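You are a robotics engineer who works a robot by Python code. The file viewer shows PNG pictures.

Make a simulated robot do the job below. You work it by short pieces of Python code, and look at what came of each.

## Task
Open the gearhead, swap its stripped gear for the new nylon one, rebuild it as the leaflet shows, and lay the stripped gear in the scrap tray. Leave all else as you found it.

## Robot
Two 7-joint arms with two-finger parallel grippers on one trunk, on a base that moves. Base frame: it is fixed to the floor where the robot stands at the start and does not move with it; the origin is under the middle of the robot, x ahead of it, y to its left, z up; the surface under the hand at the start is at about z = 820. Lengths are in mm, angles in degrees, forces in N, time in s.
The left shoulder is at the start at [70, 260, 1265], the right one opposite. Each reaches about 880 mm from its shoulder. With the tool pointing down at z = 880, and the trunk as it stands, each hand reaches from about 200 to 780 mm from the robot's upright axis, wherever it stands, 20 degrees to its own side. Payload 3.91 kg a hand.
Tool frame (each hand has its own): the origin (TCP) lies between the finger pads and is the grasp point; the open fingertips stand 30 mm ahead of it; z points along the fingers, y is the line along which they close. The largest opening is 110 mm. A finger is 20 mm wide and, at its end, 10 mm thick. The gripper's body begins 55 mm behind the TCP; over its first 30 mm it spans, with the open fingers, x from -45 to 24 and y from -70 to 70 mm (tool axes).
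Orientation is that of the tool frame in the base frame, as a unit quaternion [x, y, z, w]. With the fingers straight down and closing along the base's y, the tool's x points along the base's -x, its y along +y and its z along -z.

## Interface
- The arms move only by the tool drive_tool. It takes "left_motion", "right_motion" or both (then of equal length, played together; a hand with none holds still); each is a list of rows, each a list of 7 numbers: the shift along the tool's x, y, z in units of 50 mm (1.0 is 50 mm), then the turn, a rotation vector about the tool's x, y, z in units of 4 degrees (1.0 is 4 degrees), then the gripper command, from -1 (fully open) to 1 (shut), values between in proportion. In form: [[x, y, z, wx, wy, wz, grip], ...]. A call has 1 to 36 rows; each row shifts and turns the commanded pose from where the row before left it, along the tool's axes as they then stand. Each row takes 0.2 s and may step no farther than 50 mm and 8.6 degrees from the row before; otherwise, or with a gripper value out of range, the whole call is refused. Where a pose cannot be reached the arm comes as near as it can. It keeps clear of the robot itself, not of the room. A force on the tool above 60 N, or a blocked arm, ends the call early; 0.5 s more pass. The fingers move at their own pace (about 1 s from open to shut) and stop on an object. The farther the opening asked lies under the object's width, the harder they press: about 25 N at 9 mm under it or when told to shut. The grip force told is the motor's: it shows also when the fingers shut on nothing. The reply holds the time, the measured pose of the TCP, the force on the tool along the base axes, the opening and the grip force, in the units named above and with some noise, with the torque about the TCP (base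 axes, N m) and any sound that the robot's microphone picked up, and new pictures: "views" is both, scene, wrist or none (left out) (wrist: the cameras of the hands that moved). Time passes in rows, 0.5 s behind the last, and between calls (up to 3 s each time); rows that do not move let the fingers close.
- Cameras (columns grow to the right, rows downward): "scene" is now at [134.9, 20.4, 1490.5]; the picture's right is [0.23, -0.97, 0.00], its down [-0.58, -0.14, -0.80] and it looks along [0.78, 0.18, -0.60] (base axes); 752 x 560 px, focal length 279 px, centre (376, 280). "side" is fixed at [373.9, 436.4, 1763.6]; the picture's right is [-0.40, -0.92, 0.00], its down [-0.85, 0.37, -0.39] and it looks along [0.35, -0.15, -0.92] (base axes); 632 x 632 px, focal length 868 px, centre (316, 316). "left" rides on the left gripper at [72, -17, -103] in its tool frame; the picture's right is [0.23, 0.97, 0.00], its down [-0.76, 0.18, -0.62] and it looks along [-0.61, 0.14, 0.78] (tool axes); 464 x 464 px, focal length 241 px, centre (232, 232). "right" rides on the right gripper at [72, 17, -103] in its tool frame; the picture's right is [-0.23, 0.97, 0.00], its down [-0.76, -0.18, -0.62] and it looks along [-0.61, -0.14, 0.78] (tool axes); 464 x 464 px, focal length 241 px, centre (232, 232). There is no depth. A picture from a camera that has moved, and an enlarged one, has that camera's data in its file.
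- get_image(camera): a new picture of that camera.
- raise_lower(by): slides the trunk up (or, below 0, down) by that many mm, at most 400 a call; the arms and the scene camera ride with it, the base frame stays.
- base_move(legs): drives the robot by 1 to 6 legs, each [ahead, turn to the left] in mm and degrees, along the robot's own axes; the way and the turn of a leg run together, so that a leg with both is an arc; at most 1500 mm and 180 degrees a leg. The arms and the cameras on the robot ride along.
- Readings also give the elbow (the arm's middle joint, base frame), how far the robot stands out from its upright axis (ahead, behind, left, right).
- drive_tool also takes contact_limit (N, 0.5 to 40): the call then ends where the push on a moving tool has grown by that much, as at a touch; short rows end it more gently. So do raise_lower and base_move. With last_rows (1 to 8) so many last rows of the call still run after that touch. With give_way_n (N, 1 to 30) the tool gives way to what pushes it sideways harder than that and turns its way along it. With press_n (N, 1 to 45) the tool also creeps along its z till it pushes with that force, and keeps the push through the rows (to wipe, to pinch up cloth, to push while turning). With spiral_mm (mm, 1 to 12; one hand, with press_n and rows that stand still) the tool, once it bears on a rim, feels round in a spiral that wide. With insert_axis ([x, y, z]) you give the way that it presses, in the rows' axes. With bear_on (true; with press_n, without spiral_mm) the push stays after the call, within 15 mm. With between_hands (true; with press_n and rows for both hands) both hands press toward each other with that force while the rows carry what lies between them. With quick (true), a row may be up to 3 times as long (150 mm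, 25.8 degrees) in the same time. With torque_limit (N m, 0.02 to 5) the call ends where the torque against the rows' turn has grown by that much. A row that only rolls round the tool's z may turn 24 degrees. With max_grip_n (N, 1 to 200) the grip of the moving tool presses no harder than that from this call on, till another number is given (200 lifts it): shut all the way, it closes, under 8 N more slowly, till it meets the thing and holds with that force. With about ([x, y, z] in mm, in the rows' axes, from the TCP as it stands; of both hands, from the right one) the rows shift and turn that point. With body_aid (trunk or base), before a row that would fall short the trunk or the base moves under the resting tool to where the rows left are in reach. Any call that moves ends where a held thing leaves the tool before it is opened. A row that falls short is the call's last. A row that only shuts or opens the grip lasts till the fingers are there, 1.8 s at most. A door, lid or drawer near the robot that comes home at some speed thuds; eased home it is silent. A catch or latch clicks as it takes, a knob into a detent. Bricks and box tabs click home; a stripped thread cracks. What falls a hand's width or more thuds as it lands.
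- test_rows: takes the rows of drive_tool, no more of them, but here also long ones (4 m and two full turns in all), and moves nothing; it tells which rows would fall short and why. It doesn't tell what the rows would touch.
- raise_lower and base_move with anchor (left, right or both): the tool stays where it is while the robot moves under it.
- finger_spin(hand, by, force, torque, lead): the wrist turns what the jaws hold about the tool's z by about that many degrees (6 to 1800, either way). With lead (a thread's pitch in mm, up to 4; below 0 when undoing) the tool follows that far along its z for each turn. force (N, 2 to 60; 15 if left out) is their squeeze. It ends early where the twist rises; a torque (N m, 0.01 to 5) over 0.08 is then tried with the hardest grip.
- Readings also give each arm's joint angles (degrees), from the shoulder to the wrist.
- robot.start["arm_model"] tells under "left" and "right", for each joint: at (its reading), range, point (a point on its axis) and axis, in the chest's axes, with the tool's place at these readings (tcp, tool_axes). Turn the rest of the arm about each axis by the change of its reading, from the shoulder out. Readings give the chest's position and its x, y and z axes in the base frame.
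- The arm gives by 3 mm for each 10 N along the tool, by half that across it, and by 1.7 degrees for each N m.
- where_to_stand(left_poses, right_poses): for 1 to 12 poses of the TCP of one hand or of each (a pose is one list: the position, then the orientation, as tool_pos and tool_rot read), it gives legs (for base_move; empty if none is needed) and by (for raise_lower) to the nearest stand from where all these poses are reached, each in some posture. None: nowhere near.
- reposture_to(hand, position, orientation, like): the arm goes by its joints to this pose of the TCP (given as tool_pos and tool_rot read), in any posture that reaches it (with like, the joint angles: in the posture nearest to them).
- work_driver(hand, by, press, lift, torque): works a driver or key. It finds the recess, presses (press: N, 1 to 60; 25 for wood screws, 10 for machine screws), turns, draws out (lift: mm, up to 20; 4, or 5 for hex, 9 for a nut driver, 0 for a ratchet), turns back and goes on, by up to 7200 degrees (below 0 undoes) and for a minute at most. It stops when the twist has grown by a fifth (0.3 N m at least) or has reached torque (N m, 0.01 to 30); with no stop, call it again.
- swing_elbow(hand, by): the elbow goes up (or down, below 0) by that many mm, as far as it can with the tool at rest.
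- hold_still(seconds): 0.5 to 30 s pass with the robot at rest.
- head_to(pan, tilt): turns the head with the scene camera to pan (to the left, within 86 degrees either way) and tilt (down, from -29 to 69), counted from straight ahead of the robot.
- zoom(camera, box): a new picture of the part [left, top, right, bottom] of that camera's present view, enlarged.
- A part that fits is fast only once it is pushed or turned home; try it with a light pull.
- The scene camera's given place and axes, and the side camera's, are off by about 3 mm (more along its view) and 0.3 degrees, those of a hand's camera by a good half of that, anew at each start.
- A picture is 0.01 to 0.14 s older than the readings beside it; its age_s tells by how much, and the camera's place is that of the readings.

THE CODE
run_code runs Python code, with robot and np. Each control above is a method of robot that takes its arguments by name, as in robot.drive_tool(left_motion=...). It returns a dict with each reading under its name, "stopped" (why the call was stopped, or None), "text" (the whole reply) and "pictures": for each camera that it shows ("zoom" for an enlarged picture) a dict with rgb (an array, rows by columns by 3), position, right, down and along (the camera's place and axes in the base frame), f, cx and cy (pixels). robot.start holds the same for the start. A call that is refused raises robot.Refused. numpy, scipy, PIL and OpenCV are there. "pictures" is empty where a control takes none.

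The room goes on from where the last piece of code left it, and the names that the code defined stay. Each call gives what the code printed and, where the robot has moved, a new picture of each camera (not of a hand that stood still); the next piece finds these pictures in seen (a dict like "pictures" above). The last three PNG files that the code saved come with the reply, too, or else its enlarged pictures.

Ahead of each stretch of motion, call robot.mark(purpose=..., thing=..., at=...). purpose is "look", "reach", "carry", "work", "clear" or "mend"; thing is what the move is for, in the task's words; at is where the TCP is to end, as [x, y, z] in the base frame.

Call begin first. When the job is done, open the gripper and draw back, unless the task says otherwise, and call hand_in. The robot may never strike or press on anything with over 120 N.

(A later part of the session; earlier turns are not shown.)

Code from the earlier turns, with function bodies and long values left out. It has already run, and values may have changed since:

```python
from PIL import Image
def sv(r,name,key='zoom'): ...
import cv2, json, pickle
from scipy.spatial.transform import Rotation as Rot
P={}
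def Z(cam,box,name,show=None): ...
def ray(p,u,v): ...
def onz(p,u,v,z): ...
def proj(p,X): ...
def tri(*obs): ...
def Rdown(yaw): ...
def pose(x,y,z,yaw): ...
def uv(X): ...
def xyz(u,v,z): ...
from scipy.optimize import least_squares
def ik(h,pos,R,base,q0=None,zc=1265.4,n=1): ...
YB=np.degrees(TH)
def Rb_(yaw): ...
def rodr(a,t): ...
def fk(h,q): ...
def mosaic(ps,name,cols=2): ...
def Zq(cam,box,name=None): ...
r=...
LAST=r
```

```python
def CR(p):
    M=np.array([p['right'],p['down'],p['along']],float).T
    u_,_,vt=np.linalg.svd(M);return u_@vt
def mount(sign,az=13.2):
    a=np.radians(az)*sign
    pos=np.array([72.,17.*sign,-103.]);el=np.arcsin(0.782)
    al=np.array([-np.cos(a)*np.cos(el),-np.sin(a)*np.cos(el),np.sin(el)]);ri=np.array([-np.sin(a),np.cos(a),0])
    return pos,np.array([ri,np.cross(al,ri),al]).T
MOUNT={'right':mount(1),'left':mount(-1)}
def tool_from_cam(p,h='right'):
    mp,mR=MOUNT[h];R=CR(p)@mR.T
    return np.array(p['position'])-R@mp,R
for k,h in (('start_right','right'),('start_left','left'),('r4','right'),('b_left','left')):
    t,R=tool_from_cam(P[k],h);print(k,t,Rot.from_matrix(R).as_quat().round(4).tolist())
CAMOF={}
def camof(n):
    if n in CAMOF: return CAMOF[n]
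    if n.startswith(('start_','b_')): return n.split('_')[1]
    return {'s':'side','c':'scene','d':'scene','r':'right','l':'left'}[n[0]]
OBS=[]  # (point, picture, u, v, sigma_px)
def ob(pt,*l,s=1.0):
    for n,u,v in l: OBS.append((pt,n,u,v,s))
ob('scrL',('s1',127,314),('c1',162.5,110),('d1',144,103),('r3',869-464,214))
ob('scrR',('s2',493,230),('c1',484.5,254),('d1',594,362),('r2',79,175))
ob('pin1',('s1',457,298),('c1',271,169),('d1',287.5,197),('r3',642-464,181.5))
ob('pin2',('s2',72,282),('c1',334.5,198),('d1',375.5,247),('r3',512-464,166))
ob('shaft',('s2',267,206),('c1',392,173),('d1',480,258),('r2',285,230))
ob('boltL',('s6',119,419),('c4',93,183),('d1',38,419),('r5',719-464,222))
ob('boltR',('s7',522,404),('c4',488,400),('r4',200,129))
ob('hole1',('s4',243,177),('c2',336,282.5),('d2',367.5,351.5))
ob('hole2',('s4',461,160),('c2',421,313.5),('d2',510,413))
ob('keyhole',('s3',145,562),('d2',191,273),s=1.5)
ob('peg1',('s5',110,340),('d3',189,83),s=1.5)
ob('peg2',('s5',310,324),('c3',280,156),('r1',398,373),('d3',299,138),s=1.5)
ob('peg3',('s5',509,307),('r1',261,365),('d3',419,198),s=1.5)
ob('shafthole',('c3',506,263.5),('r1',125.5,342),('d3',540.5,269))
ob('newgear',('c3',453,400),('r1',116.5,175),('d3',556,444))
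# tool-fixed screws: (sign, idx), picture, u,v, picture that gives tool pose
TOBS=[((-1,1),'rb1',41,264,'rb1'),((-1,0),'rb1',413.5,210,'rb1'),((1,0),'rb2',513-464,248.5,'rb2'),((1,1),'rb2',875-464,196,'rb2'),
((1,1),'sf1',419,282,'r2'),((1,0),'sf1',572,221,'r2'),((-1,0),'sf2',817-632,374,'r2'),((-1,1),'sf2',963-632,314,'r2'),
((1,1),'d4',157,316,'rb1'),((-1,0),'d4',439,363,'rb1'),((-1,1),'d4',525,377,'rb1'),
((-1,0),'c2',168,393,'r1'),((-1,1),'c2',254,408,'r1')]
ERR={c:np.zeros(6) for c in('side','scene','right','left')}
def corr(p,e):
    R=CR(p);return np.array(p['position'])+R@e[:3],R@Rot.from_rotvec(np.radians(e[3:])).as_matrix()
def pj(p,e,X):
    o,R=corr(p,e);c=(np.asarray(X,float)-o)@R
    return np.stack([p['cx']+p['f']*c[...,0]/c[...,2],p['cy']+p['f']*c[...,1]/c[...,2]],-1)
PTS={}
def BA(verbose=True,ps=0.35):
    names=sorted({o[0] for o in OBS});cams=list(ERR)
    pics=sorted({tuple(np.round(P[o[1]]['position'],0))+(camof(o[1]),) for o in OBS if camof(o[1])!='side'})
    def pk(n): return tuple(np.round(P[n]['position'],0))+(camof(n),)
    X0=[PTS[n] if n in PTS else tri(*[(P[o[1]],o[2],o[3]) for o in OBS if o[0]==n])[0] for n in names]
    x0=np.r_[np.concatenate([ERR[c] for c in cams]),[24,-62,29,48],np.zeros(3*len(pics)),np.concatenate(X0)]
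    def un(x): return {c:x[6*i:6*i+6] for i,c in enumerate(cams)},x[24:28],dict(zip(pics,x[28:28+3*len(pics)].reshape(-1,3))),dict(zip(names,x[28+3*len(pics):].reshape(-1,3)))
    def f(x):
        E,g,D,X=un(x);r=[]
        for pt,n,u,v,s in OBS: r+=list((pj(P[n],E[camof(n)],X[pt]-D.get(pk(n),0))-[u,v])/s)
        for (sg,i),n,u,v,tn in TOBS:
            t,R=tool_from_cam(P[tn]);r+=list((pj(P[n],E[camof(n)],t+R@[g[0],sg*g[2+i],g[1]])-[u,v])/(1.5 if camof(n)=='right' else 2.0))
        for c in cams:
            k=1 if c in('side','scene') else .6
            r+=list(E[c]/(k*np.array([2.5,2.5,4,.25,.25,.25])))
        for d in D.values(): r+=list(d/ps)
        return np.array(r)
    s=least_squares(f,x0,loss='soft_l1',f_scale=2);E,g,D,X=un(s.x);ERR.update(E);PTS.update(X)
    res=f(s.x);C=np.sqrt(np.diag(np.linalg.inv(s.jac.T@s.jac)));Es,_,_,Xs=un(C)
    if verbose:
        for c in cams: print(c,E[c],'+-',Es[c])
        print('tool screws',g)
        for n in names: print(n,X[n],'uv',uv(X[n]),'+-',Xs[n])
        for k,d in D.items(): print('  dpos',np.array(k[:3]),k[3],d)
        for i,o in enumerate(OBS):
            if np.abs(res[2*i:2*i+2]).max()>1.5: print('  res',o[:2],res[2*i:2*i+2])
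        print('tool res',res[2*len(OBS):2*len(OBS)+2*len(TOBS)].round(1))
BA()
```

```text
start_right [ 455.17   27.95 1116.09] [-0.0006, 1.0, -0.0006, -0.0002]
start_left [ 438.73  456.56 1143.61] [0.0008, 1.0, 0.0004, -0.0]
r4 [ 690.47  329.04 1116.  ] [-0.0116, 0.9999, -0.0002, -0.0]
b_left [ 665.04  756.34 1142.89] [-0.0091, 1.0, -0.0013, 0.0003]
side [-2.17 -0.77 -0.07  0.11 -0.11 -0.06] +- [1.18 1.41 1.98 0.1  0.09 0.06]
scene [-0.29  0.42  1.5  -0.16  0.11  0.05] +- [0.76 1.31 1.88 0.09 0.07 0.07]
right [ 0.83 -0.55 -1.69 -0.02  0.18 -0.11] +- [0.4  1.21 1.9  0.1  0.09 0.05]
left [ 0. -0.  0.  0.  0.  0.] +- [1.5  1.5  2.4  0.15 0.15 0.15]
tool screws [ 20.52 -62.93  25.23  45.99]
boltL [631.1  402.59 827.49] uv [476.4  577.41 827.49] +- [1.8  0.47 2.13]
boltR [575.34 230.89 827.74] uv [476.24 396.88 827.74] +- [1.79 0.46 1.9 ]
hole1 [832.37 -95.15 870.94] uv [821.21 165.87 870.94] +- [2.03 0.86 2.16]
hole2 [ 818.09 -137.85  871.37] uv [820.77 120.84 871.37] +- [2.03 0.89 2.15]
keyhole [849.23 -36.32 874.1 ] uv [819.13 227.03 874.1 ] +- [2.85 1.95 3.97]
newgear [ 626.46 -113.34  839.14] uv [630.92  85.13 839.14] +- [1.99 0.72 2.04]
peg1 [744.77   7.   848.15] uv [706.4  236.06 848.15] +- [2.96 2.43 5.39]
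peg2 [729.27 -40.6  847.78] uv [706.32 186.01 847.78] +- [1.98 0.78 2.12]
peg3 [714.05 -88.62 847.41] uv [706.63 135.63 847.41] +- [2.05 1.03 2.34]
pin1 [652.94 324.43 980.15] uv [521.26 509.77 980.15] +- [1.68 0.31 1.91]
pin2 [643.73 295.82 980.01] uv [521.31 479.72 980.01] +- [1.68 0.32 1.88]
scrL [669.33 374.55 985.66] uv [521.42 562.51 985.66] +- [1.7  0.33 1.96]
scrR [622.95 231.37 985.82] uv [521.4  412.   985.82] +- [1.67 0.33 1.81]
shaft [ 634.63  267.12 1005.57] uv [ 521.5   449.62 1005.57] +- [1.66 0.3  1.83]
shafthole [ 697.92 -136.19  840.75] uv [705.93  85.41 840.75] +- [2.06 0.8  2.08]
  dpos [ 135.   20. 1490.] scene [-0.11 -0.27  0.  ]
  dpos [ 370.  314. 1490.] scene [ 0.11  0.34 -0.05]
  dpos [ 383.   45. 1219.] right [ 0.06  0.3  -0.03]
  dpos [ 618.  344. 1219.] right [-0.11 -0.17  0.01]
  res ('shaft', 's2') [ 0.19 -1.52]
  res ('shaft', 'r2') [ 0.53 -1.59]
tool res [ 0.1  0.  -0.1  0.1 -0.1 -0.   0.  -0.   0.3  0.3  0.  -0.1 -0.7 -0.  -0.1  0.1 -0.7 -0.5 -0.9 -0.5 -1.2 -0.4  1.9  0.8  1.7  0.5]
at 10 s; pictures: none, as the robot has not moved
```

```python
def rayc(n,u,v):
    p=P[n];o,R=corr(p,ERR[camof(n)]);d=R@np.array([(u-p['cx'])/p['f'],(v-p['cy'])/p['f'],1]);return o,d/np.linalg.norm(d)
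def onzc(n,u,v,z):
    o,d=rayc(n,u,v);return o+d*(z-o[2])/d[2]
def tric(*obs):
    A=np.zeros((3,3));b=np.zeros(3);L=[]
    for n,u,v in obs:
        o,d=rayc(n,u,v);M=np.eye(3)-np.outer(d,d);A+=M;b+=M@o;L.append((o,M))
    X=np.linalg.solve(A,b);return X,[round(float(np.linalg.norm(M@(X-o))),2) for o,M in L]
def pjc(n,X): return pj(P[n],ERR[camof(n)],X)
def circ(c,r,z=None,n=72):
    a=np.linspace(0,2*np.pi,n);c=np.array(c,float).copy()
    if z is not None:c[2]=z
    return c+r*np.c_[np.cos(a),np.sin(a),0*a]
def rect(u0,u1,v0,v1,z): return np.array([xyz(a,b,z) for a,b in((u0,v0),(u1,v0),(u1,v1),(u0,v1),(u0,v0))])
def over(n,curves,k=1,gam=1.0,col=None):
    im=(255*(P[n]['rgb']/255.)**gam).astype(np.uint8)
    im=np.ascontiguousarray(cv2.resize(im,None,fx=k,fy=k,interpolation=cv2.INTER_CUBIC))
    cols=[(255,0,0),(0,255,0),(255,255,0),(0,255,255),(255,0,255),(255,128,0)]
    for i,c in enumerate(curves):
        q=pjc(n,np.atleast_2d(c))*k-0.5
        if len(q)==1: cv2.drawMarker(im,tuple(int(round(a)) for a in q[0]),cols[i%6],cv2.MARKER_CROSS,9,1)
        else: cv2.polylines(im,[np.round(q*16).astype(np.int32)],False,col or cols[i%6],1,cv2.LINE_AA,4)
    return im
def show(im,name='a'): Image.fromarray(im).save(name+'.png')
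d=PTS['scrL']-PTS['scrR'];print(np.degrees(np.arctan2(d[1],d[0]))-90,np.linalg.norm(d))
for a in [('r2',160,190),('r2',413,240),('r2',290,358),('r2',250,80),('s2',152,208),('s2',382,205),('s2',267,100),('s2',267,316)]:
    print([round(np.linalg.norm((onzc(*a,z)-PTS['shaft'])[:2]),2) for z in (1003,1004,1005,1006)])
for a in [('r3',500-464,301),('r3',850-464,340),('r3',500-464,14),('r3',890-464,55),('r3',915-464,150),('r2',30,140),('s1',300,139),('s1',300,490),('s1',68,330),('s2',552,250),('d1',300,320),('d1',300,105)]: print(a,uv(onzc(*a,980.1)))
sh=PTS['shaft']
cur=[circ(sh,17,1004.5),circ(sh,17,990),circ(sh,10,980),rect(491,551.8,404,570.5,980),rect(491,551.8,404,570.5,975),rect(491,551.8,404,570.5,937)]
show(over('d1',cur,2,.7),'a');show(over('c1',cur,2,.7),'b');show(over('s2',cur,2,.7),'c')
```

```text
-17.947007043855166 150.50809190574833
[np.float64(18.38), np.float64(18.0), np.float64(17.63), np.float64(17.27)]
[np.float64(18.08), np.float64(18.31), np.float64(18.55), np.float64(18.79)]
[np.float64(18.89), np.float64(18.58), np.float64(18.27), np.float64(17.97)]
[np.float64(17.8), np.float64(17.85), np.float64(17.91), np.float64(17.98)]
[np.float64(17.91), np.float64(17.96), np.float64(18.01), np.float64(18.07)]
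[np.float64(18.22), np.float64(18.11), np.float64(18.01), np.float64(17.92)]
[np.float64(18.88), np.float64(18.45), np.float64(18.02), np.float64(17.59)]
[np.float64(17.68), np.float64(18.06), np.float64(18.44), np.float64(18.82)]
('r3', 36, 301) [551.5  476.48 980.1 ]
('r3', 386, 340) [551.41 565.38 980.1 ]
('r3', 36, 14) [493.34 478.02 980.1 ]
('r3', 426, 55) [491.4  561.32 980.1 ]
('r3', 451, 150) [508.21 571.19 980.1 ]
('r2', 30, 140) [518.29 403.07 980.1 ]
('s1', 300, 139) [551.32 532.66 980.1 ]
('s1', 300, 490) [491.36 537.55 980.1 ]
('s1', 68, 330) [521.83 572.34 980.1 ]
('s2', 552, 250) [519.31 402.12 980.1 ]
('d1', 300, 320) [489.51 489.04 980.1 ]
('d1', 300, 105) [551.28 520.2  980.1 ]
at 10 s; pictures: a.png, b.png, c.png
```

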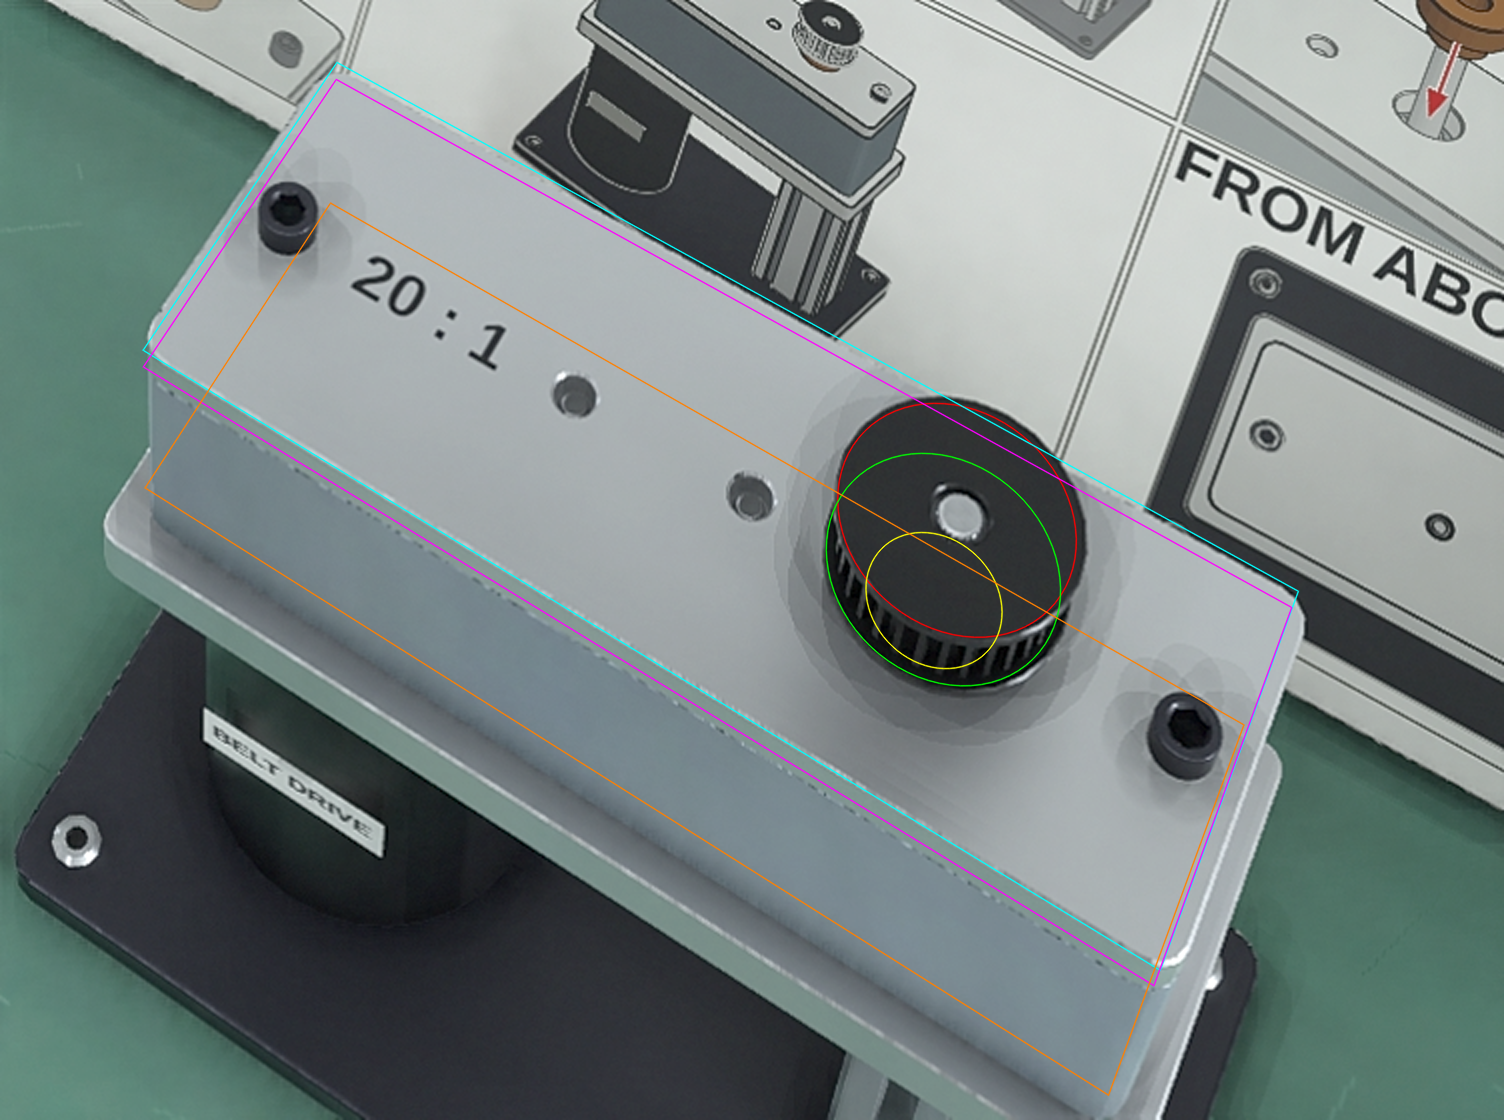

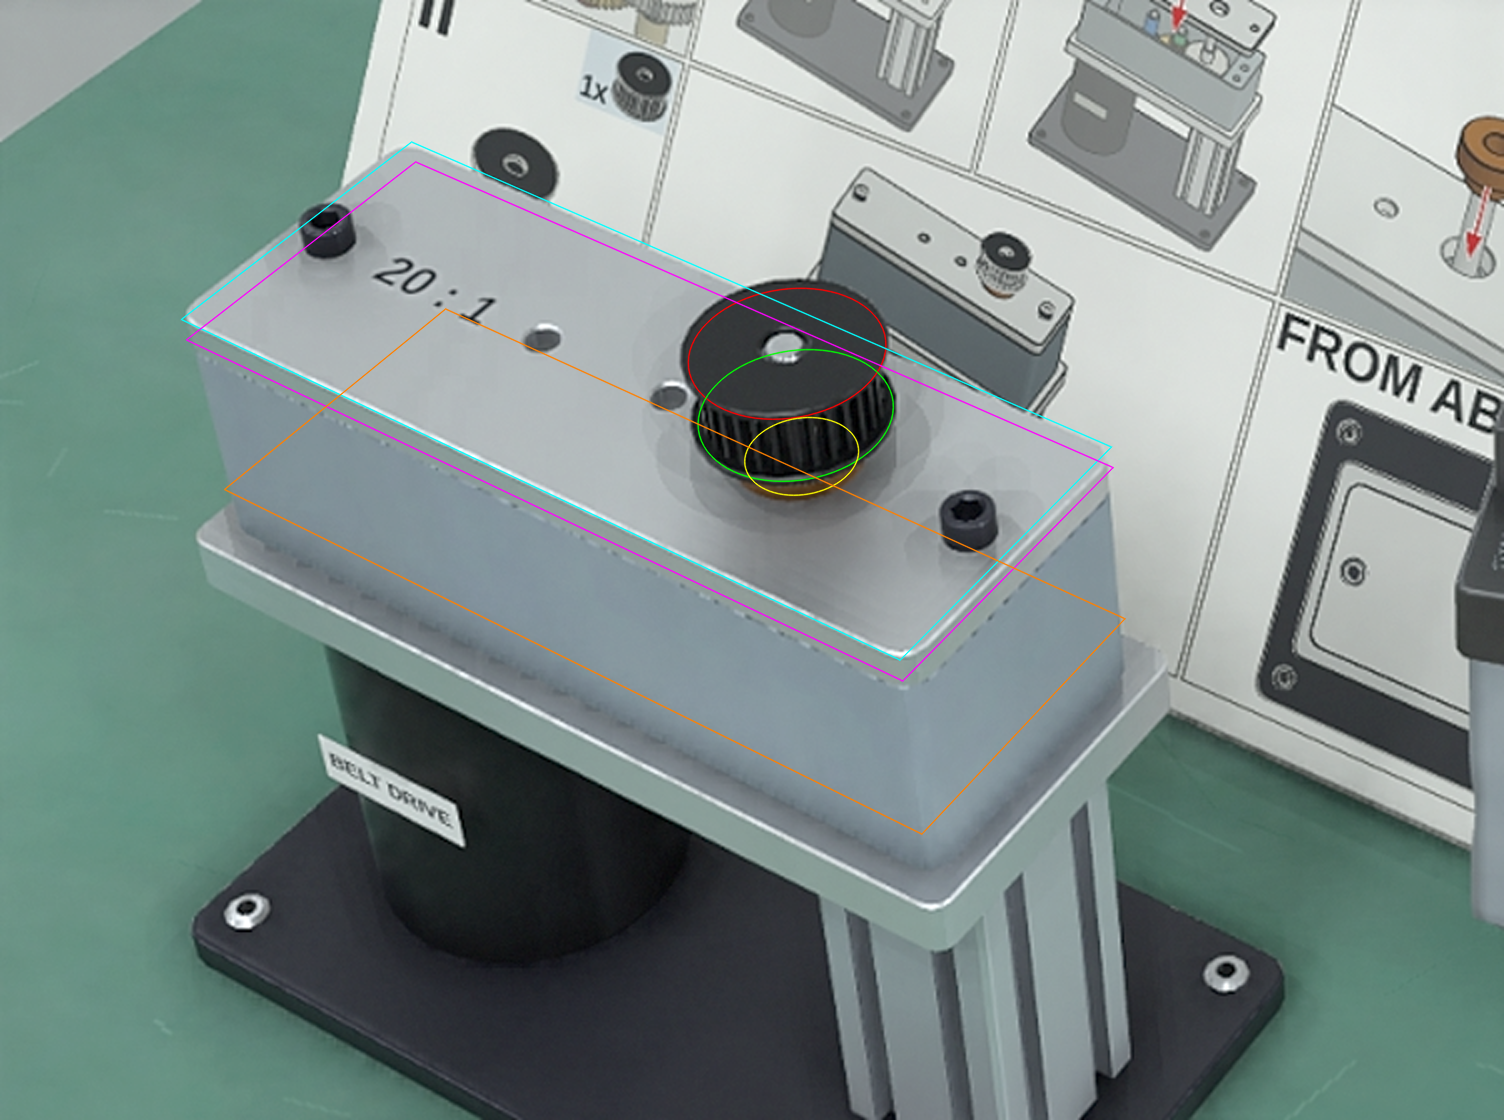

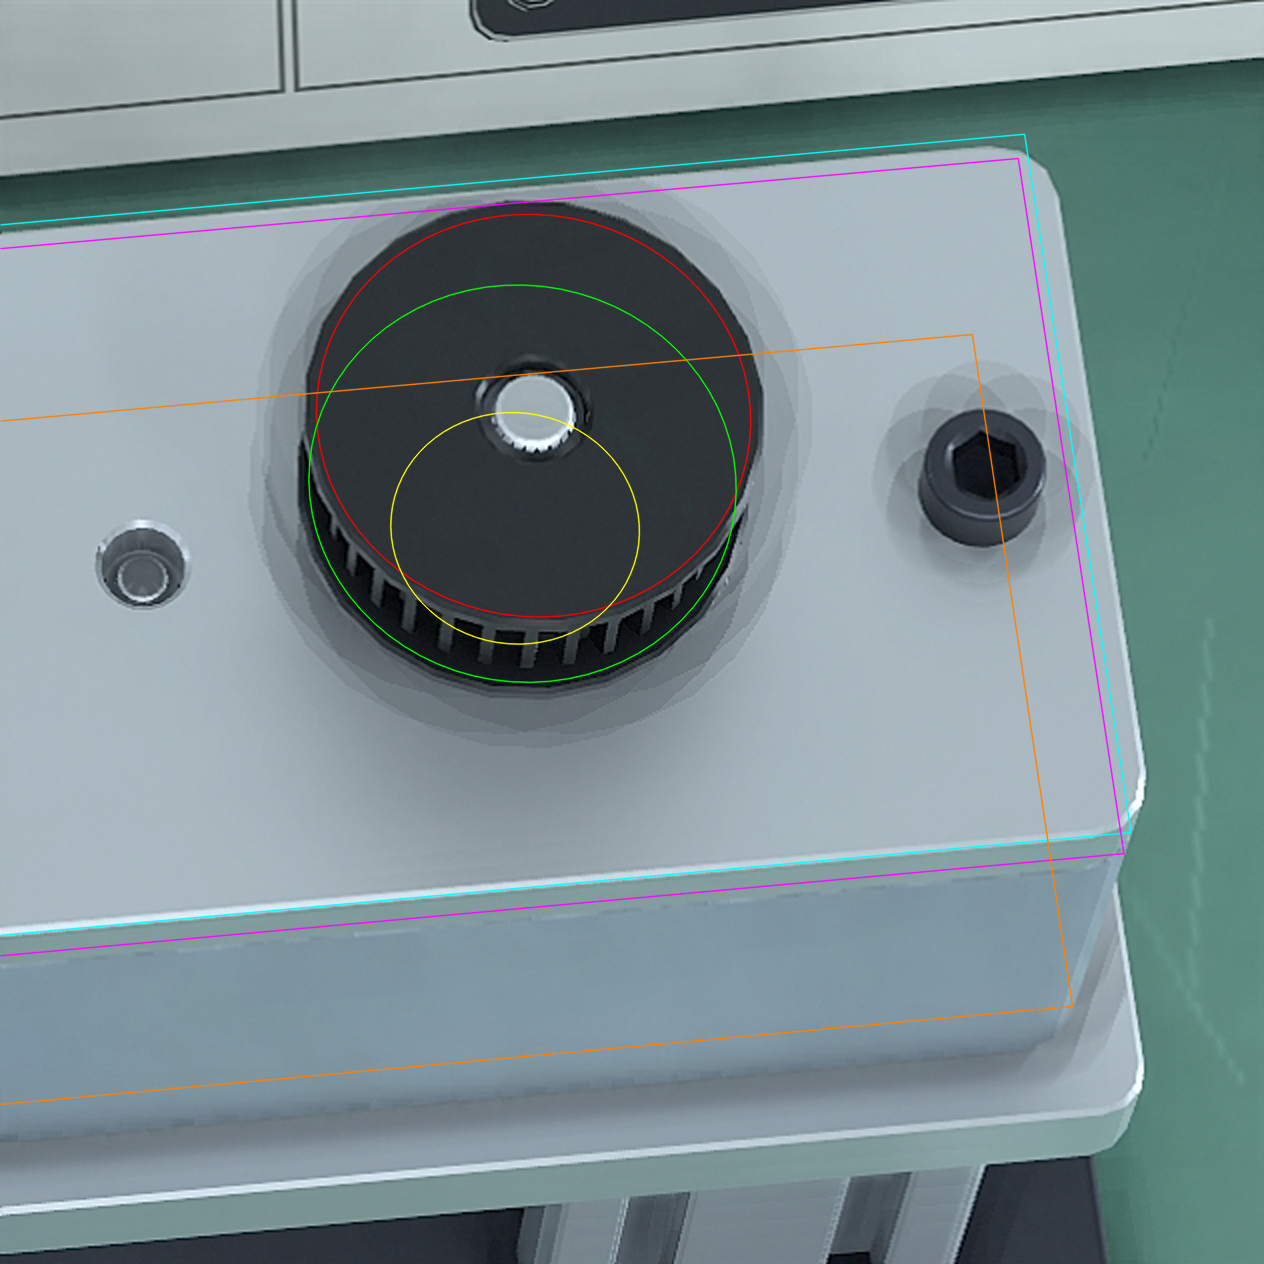

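```python
LOG=[]
def upd(r):
    global LAST
    LAST=r;LOG.append({k:v for k,v in r.items() if k!='pictures'});return r
def cur(h='right'): return np.array(LAST[h+'_tool_pos'],float),Rot.from_quat(LAST[h+'_tool_rot'])
def yaw_of(R,near):
    x=R.apply([1,0,0]);y=np.degrees(np.arctan2(-x[1],-x[0]))-YB
    return y+360*np.round((near-y)/360)
YAW={'right':19.,'left':19.};GRIP={'right':-1.,'left':-1.}
def gw(w): return float(np.clip(1-2*w/110,-1,1))
def rows_from(p,R,poses,grips):
    rows=[]
    for (p2,R2),g in zip(poses,grips):
        rows.append([*(R.inv().apply(p2-p)/50),*(np.degrees((R.inv()*R2).as_rotvec())/4),g]);p,R=p2,R2
    return [[float(a) for a in r] for r in rows]
def plan(h,wps,grip=None,v=32,w=8.2,fillet=25,tilt=None,start=None,gat=0.0,n=None,vend=None):
    """wps: [(xyz,yaw)], yaw unwrapped in the bench frame. returns rows"""
    p0,R0=start or cur(h);y0=yaw_of(R0,YAW[h]);t0=(R0*Rb_(y0).inv()).as_rotvec();t1=np.zeros(3) if tilt is None else np.radians(tilt)
    W=[np.r_[p0,y0*v/w]]+[np.r_[p,y*v/w] for p,y in wps]
    pl=[W[0]]
    for i in range(1,len(W)-1):
        a,b=W[i-1]-W[i],W[i+1]-W[i];la,lb=np.linalg.norm(a),np.linalg.norm(b)
        if min(la,lb)<1e-6: pl.append(W[i]);continue
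        fi=fillet[i-1] if isinstance(fillet,(list,tuple)) else fillet
        f=min(fi,la*.5,lb*.5);A,B=W[i]+a/la*f,W[i]+b/lb*f
        pl+=[(1-s)**2*A+2*s*(1-s)*W[i]+s*s*B for s in np.linspace(0,1,9)]
    pl.append(W[-1]);pl=np.array(pl);d=np.diff(pl,axis=0)
    ds=np.maximum(np.linalg.norm(d[:,:3],axis=1),np.abs(d[:,3]))+1e-9;S=np.r_[0,np.cumsum(ds)];L=S[-1]
    N=n or max(2,int(np.ceil(L/v))+2)
    wt=np.ones(N)
    if N>=5: wt[[0,-1]]=.3;wt[[1,-2]]=.7
    elif N>=3: wt[[0,-1]]=.5
    s=np.cumsum(wt)/wt.sum()*L
    Q=np.array([np.interp(s,S,pl[:,k]) for k in range(4)]).T
    poses=[(q[:3],Rot.from_rotvec(t0+(t1-t0)*min(1,(i+1)/N*1.0))*Rb_(q[3]*w/v)) for i,q in enumerate(Q)]
    g=GRIP[h] if grip is None else grip
    grips=[g if i>=gat*N else GRIP[h] for i in range(N)]
    return rows_from(p0,R0,poses,grips),wps[-1][1],g
def rep(r,h='right'):
    p,R=cur(h);y=yaw_of(R,YAW[h]);t=np.degrees((R*Rb_(y).inv()).as_rotvec())
    print(f"[{r['clock']}] {h} pos {p} uv {uv(p)} yaw {y:.2f} tilt {t[:2]} F {r[h+'_force']} M {r[h+'_moment']} w {r[h+'_width']} gf {r[h+'_grip_force']} q {np.round(r[h+'_joint angles'])}")
    known=('clock','left_','right_','trunk','robot x','stands','chest','head pan')
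    ex=[l for l in r['text'].split('\n') if not l.startswith(known)]
    if r['stopped'] or ex: print('   >>',r['stopped'],ex)
def drive(h,rows,**kw):
    for i in range(0,len(rows),36):
        r=upd(robot.drive_tool(**{h+'_motion':rows[i:i+36]},**kw))
        if r['stopped']: break
    GRIP[h]=rows[-1][6];return r
def go(h,wps,grip=None,kw={},test=False,still=0,**pk):
    rows,y,g=plan(h,wps,grip,**pk);rows+=[[0,0,0,0,0,0,g]]*still
    if test:
        print(len(rows),robot.test_rows(**{h+'_motion':rows[:36]})['text']);return
    r=drive(h,rows,**kw);YAW[h]=y;rep(r,h);return r
def at(X,z): return np.array([X[0],X[1],z],float)
def box_at(cam,X,half):
    p=robot.get_image(camera=cam)['pictures'][cam];q=pj(p,ERR[cam],X);H,W=p['rgb'].shape[:2]
    hx,hy=half,half*H/W
    cx=np.clip(q[0],hx,W-hx);cy=np.clip(q[1],hy,H-hy);return [cx-hx,cy-hy,cx+hx,cy+hy]
def look(cam,X,half,name):
    CAMOF[name]=cam;p=Zq(cam,box_at(cam,X,half),name);p['read']={k:LAST[k] for k in LAST if k.endswith(('tool_pos','tool_rot','width'))};return p
sh=PTS['shaft']
go('right',[(at(sh,1065),-90)],grip=gw(54),test=True)
```

```text
16 every row is in reach
at 10 s; pictures: scene, side
```

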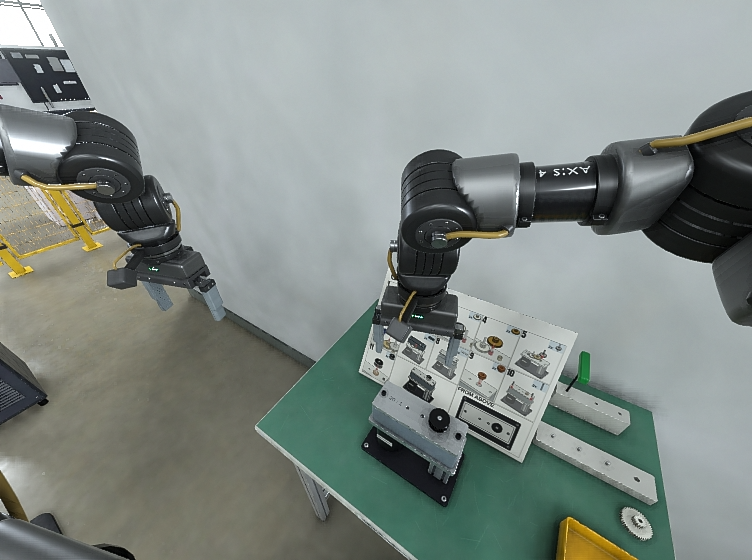

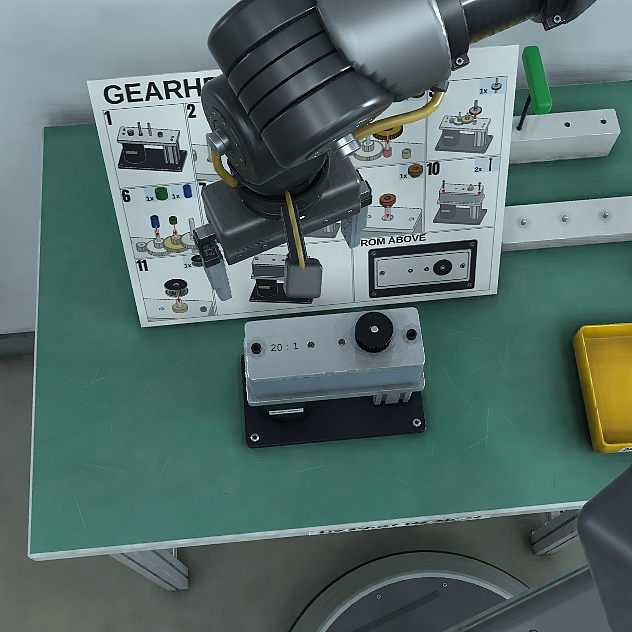

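```python
robot.mark(purpose='reach',thing='pulley',at=at(sh,1019).tolist())
go('right',[(at(sh,1055),-90)],grip=gw(54))
p=look('right',PTS['shaft'],60,'e1');look('right',PTS['pin1'],60,'e2');look('right',PTS['scrL'],39,'e3')
t,R=tool_from_cam(p);print(t,Rot.from_matrix(R).as_quat().round(4).tolist(),LAST['right_tool_rot'])
for n in ('e1','e2','e3'): print(n,{k:pjc(n,PTS[k]).round(1).tolist() for k in ('shaft','pin1','pin2','scrL','scrR')})
mosaic([P['e1'],P['e2'],P['e3']],'a.png',3)
```

```text
[13.6] right pos [ 634.4  267.  1055. ] uv [ 521.31  449.43 1055.  ] yaw -90.13 tilt [0. 0.] F [0.1, 0.4, -0.5] M [0.0, 0.0, 0.03] w 53.6 gf 0.0 q [ 112.    4. -104.  118.  -69.   13.  -46.]
   >> None ["right joints allow a turn about the tool's z of: [220.0, -130.0]"]
[ 633.72  267.62 1056.14] [0.809, 0.5878, 0.0001, 0.001] [0.809, 0.587, 0.0, 0.0]
e1 {'shaft': [231.8, 231.8], 'pin1': [145.8, -170.8], 'pin2': [193.0, 20.5], 'scrL': [22.3, -662.7], 'scrR': [270.0, 344.2]}
e2 {'shaft': [318.0, 634.7], 'pin1': [232.0, 232.1], 'pin2': [279.2, 423.4], 'scrL': [108.5, -259.8], 'scrR': [356.2, 747.1]}
e3 {'shaft': [554.2, 1060.5], 'pin1': [421.9, 441.1], 'pin2': [494.5, 735.4], 'scrL': [231.8, -315.7], 'scrR': [612.9, 1233.3]}
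at 14 s; pictures: scene, right, side, a.png
```

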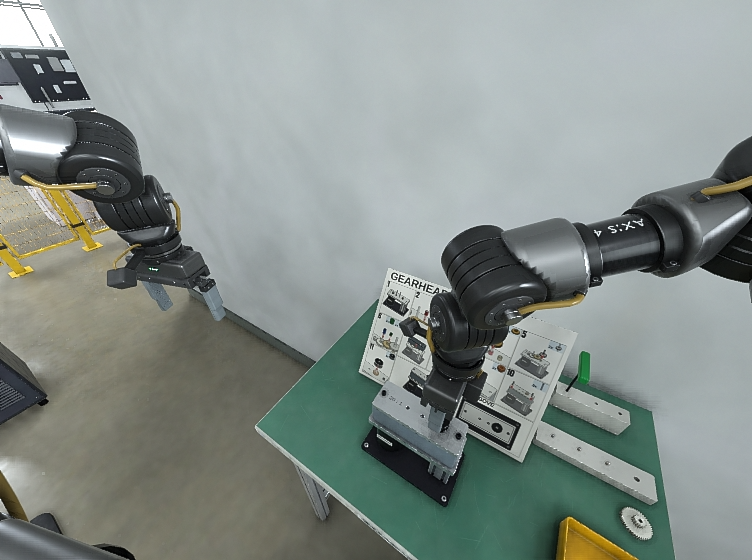

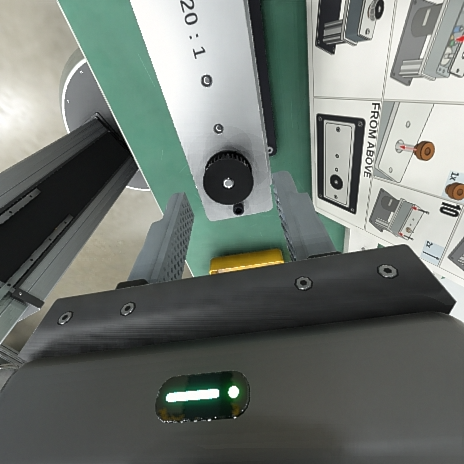

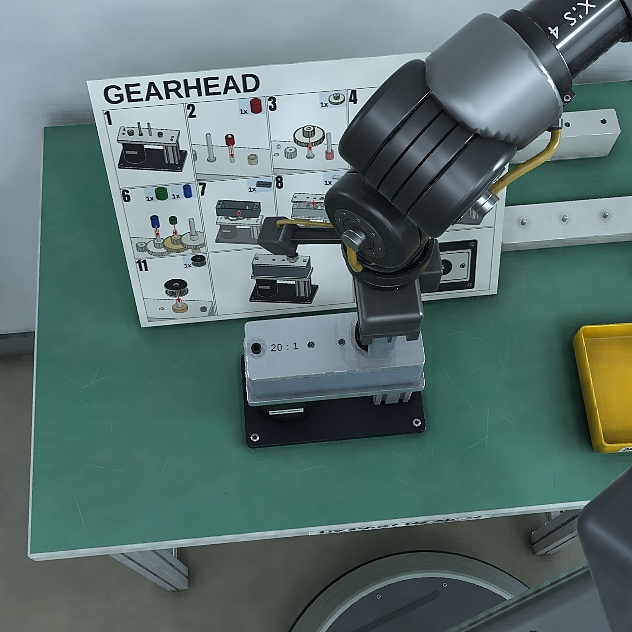

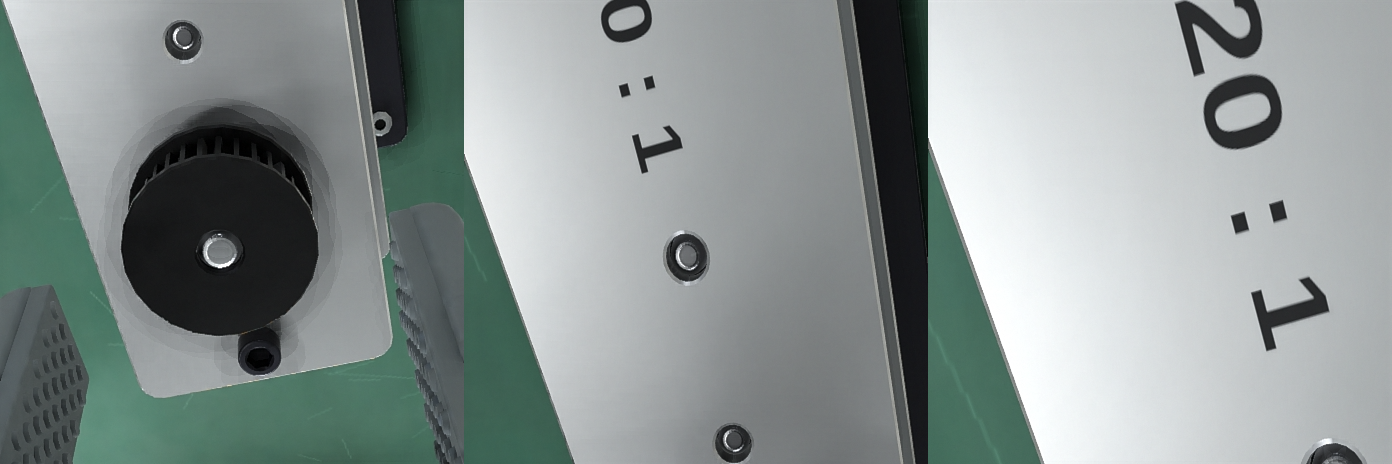

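```python
ob('shaft',('e1',220,252));ob('scrR',('e1',259,358));ob('pin2',('e1',183,41),('e2',270,443));ob('pin1',('e2',223,257))
BA()
mosaic([Zq('right',[150,185,228,263],'rf3'),Zq('right',[255,160,333,238],'rf4')],'a.png')
Z('scene',[390,365,515,458],'d5','b');Z('side',[330,270,435,375],'s8','c')
```

```text
side [-1.13  0.07 -1.53  0.05 -0.12 -0.06] +- [1.02 1.24 1.9  0.09 0.08 0.06]
scene [-0.58  0.74 -0.61 -0.2   0.09  0.08] +- [0.67 1.41 1.27 0.09 0.07 0.06]
right [ 0.26 -1.71 -3.81  0.02  0.21 -0.11] +- [0.19 1.07 1.45 0.09 0.09 0.05]
left [-0.  0.  0. -0.  0. -0.] +- [1.5  1.5  2.4  0.15 0.15 0.15]
tool screws [ 22.83 -63.81  25.22  45.98]
boltL [628.43 402.72 828.62] uv [473.83 576.71 828.62] +- [0.44 0.39 2.17]
boltR [572.72 231.06 828.79] uv [473.71 396.24 828.79] +- [0.48 0.37 1.95]
hole1 [829.68 -94.81 871.6 ] uv [818.55 165.36 871.6 ] +- [0.91 0.8  2.24]
hole2 [ 815.41 -137.49  872.01] uv [818.11 120.35 872.01] +- [0.93 0.83 2.22]
keyhole [846.5  -35.98 874.83] uv [816.42 226.51 874.83] +- [2.15 1.92 4.  ]
newgear [ 623.87 -113.01  839.95] uv [628.35  84.65 839.95] +- [0.89 0.66 2.08]
peg1 [742.05   7.33 849.04] uv [703.72 235.55 849.04] +- [2.33 2.41 5.41]
peg2 [726.6  -40.28 848.59] uv [703.68 185.49 848.59] +- [0.87 0.72 2.19]
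peg3 [711.37 -88.25 848.24] uv [703.97 135.16 848.24] +- [1.01 0.98 2.41]
pin1 [650.58 324.47 980.78] uv [519.01 509.09 980.78] +- [0.29 0.24 1.95]
pin2 [641.3  295.89 980.8 ] uv [518.97 479.04 980.8 ] +- [0.28 0.24 1.93]
scrL [666.79 374.61 986.68] uv [518.98 561.78 986.68] +- [0.39 0.27 2.03]
scrR [620.37 231.55 986.94] uv [518.89 411.38 986.94] +- [0.31 0.27 1.88]
shaft [ 631.99  267.26 1006.91] uv [ 518.94  448.93 1006.91] +- [0.29 0.24 1.88]
shafthole [ 695.29 -135.84  841.51] uv [703.33  84.93 841.51] +- [1.   0.74 2.13]
  dpos [ 135.   20. 1490.] scene [-0.06 -0.21  0.05]
  dpos [ 370.  314. 1490.] scene [ 0.07  0.34 -0.08]
  dpos [ 383.   45. 1219.] right [ 0.03  0.3  -0.05]
  dpos [ 618.  344. 1219.] right [-0.23 -0.17  0.09]
  dpos [ 672.  331. 1159.] right [ 0.19 -0.14 -0.05]
  res ('shaft', 'r2') [ 0.   -2.25]
tool res [ 0.   0.2 -0.1  0.1 -0.  -0.2 -0.1 -0.2  0.3  0.3  0.  -0.1 -0.6 -0.1  0.  -0.  -0.7 -0.4 -0.8 -0.5 -1.1 -0.4  1.9  0.9  1.8  0.5]
at 14 s; pictures: a.png, b.png, c.png
```

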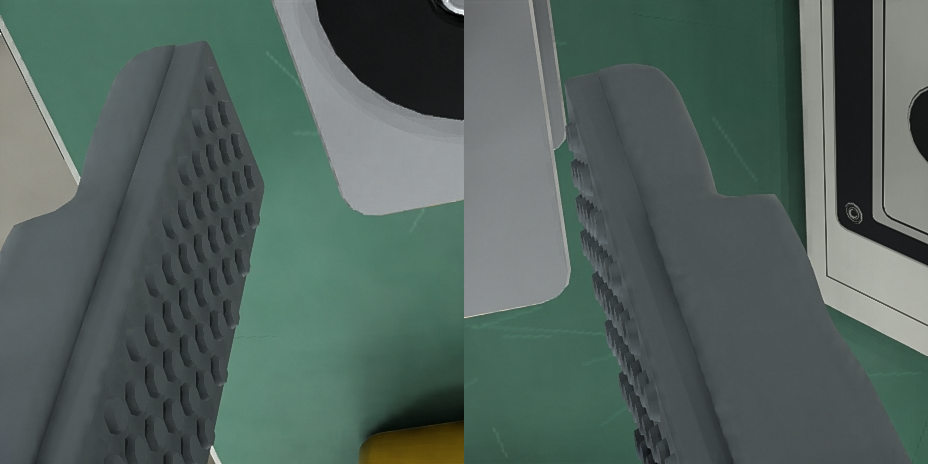

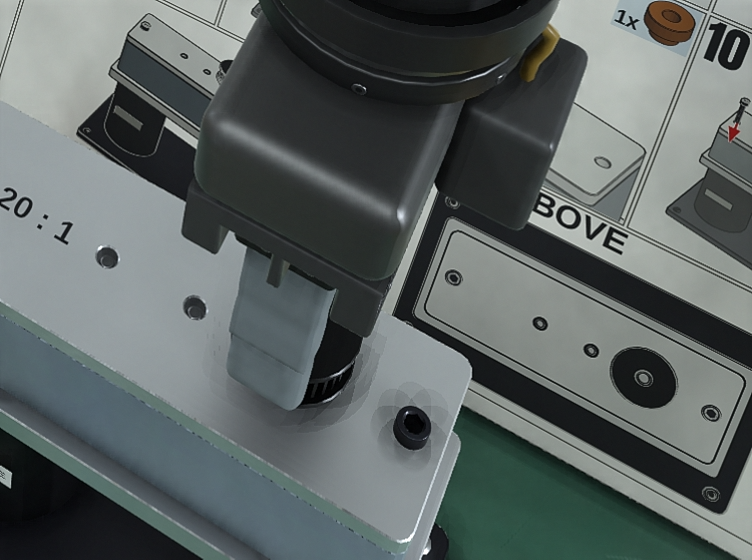

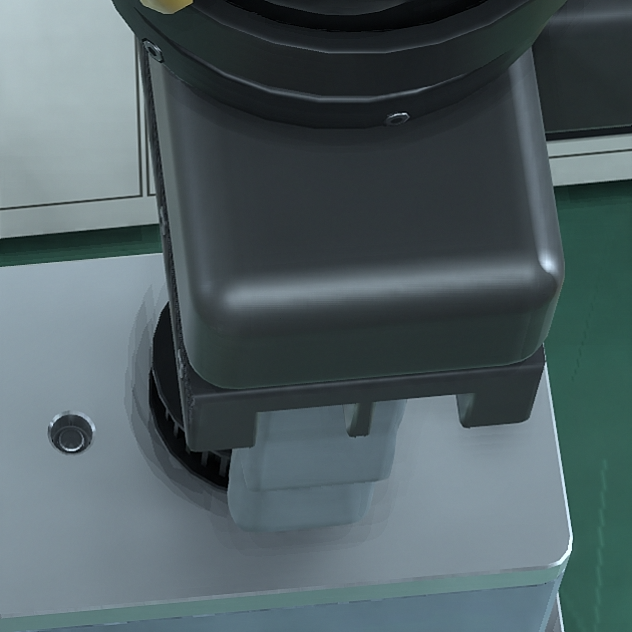

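```python
def ray_tool(n,u,v,h='right'):
    o,d=rayc(n,u,v);t,R=tool_from_cam(P[n],h);return R.T@(o-t),R.T@d
def tri_tool(obs):
    A=np.zeros((3,3));b=np.zeros(3);L=[]
    for n,u,v,dy in obs:
        o,d=ray_tool(n,u,v);o=o-[0,dy,0];M=np.eye(3)-np.outer(d,d);A+=M;b+=M@o;L.append((o,M))
    X=np.linalg.solve(A,b);return X,[round(float(np.linalg.norm(M@(X-o))),2) for o,M in L]
print(tri_tool([('rf1',288,63,-54.85),('rf3',207,41,-26.8)]))
print(tri_tool([('rf1',362,200,-54.85),('rf3',264,188,-26.8)]))
print(tri_tool([('rf2',89,80,54.85),('rf4',102,80,26.8)]))
print(tri_tool([('rf1',259,67,-54.85),('rf3',173,46,-26.8)]))
print(tri_tool([('rf2',125,69,54.85),('rf4',135,70,26.8)]))
print(tri_tool([('rf1',68,250,-54.85),('rf3',14,226,-26.8)]))
print(tri_tool([('rf2',370,185,54.85),('rf4',312,195,26.8)]))
def tool_pts(n,X,h='right'):
    t,R=tool_from_cam(P[n],h);return np.atleast_2d(X)@R.T+t
def fing(n,w,h='right'):
    return [tool_pts(n,[[10,s*w/2,0],[10,s*w/2,30],[-10,s*w/2,30],[-10,s*w/2,0]],h) for s in(-1,1)]+[tool_pts(n,[[10,s*w/2,30],[10,s*(w/2+10),30],[-10,s*(w/2+10),30],[-10,s*w/2,30]],h) for s in(-1,1)]
f=fing('rf3',53.6)
mosaic([over('rf3',f),over('rf4',f),over('rf1',fing('rf1',109.7)),over('rf2',fing('rf2',109.7))],'a.png')
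show(over('d5',f,1),'b');show(over('s8',f,1),'c')
```

```text
(array([ 9.72, -0.37, 28.78]), [0.01, 0.01])
(array([-10.  ,  -0.85,  29.78]), [0.16, 0.16])
(array([ 8.93,  0.95, 30.32]), [0.02, 0.02])
(array([ 8.97, -4.82, 30.81]), [0.01, 0.01])
(array([ 9.45,  4.28, 29.98]), [0.01, 0.01])
(array([  8.56, -15.39,   2.09]), [0.01, 0.01])
(array([ 9.66, 14.53,  0.19]), [0.0, 0.0])
at 14 s; pictures: a.png, b.png, c.png
```

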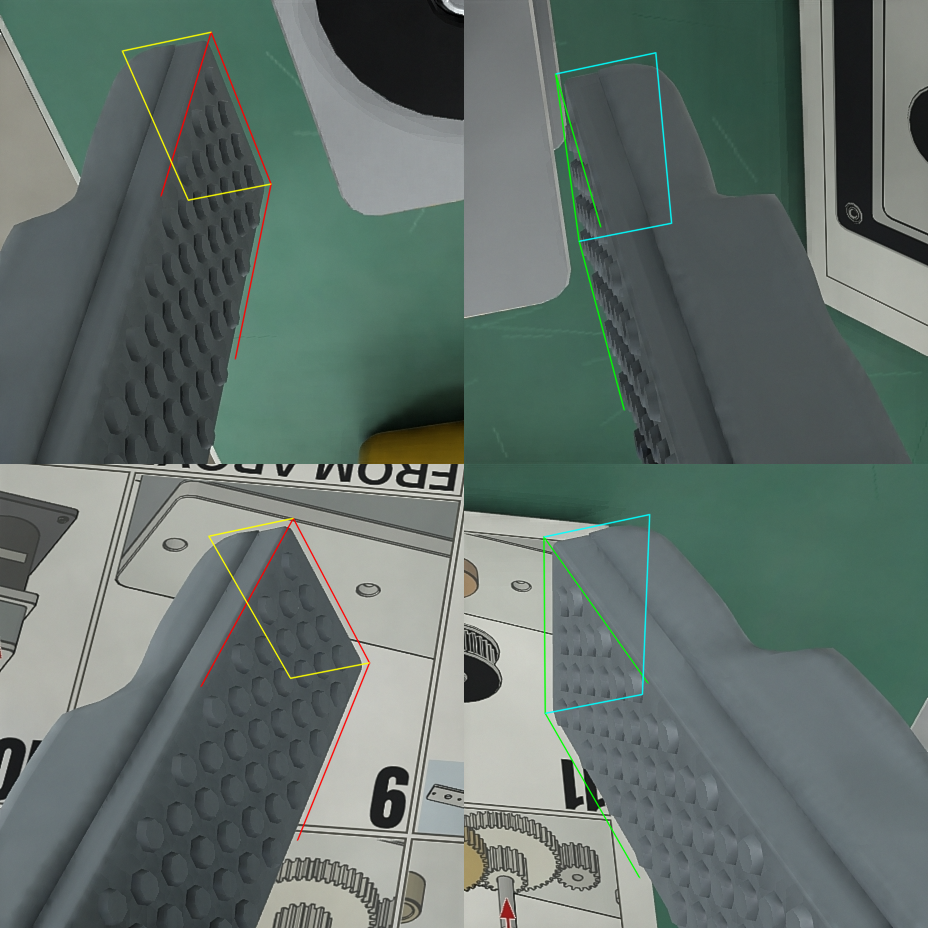

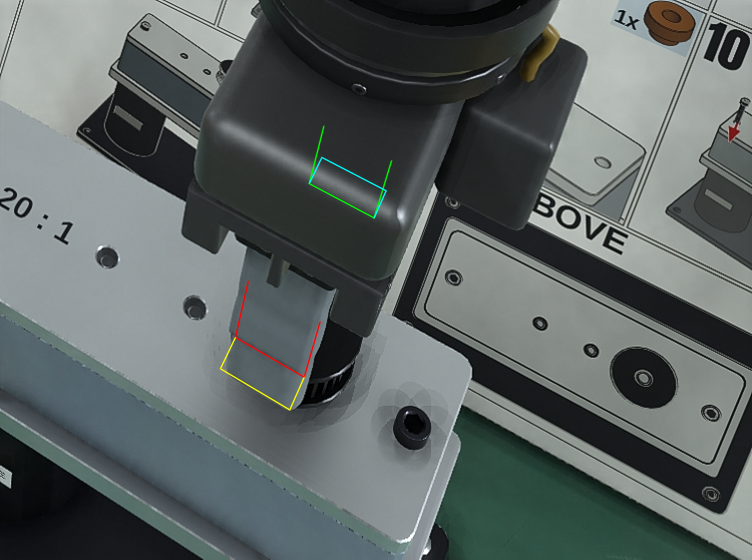

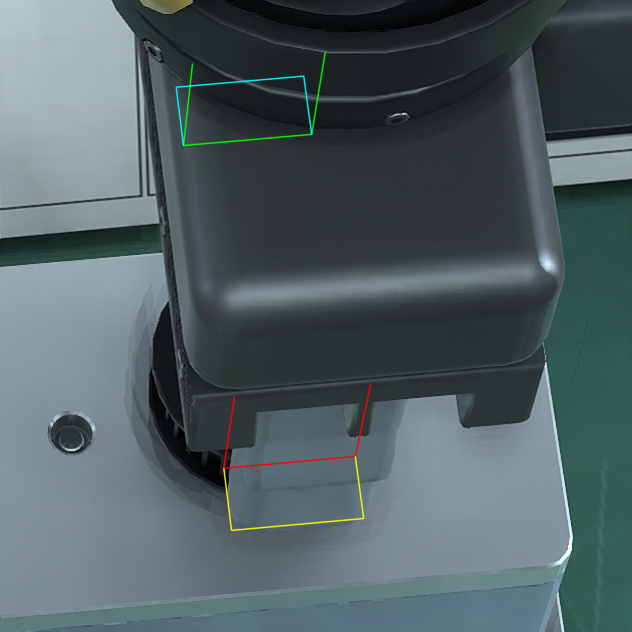

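```python
def cur(h='right'):
    p=robot.get_image(camera=h)['pictures'][h];t,R=tool_from_cam(p,h);return t,Rot.from_matrix(R)
sh=PTS['shaft']
cv_=[circ(sh,18,1006.5),circ(sh,18,992),circ(sh,18,990),circ(sh,11,981),circ(sh,11,987)]
def crop(im,c,hw): 
    x,y=int(c[0]),int(c[1]);im=np.pad(im,((hw,hw),(hw,hw),(0,0)));return im[y:y+2*hw,x:x+2*hw]
look('right',at(sh,1000),39,'e4')
a=crop(over('c1',cv_,4,.55),pjc('c1',at(sh,995))*4,320);b=crop(over('c1',[],4,.55),pjc('c1',at(sh,995))*4,320)
mosaic([a,b],'a.png');show(over('e4',cv_,2,.55),'b')
```

```text
at 14 s; pictures: a.png, b.png
```

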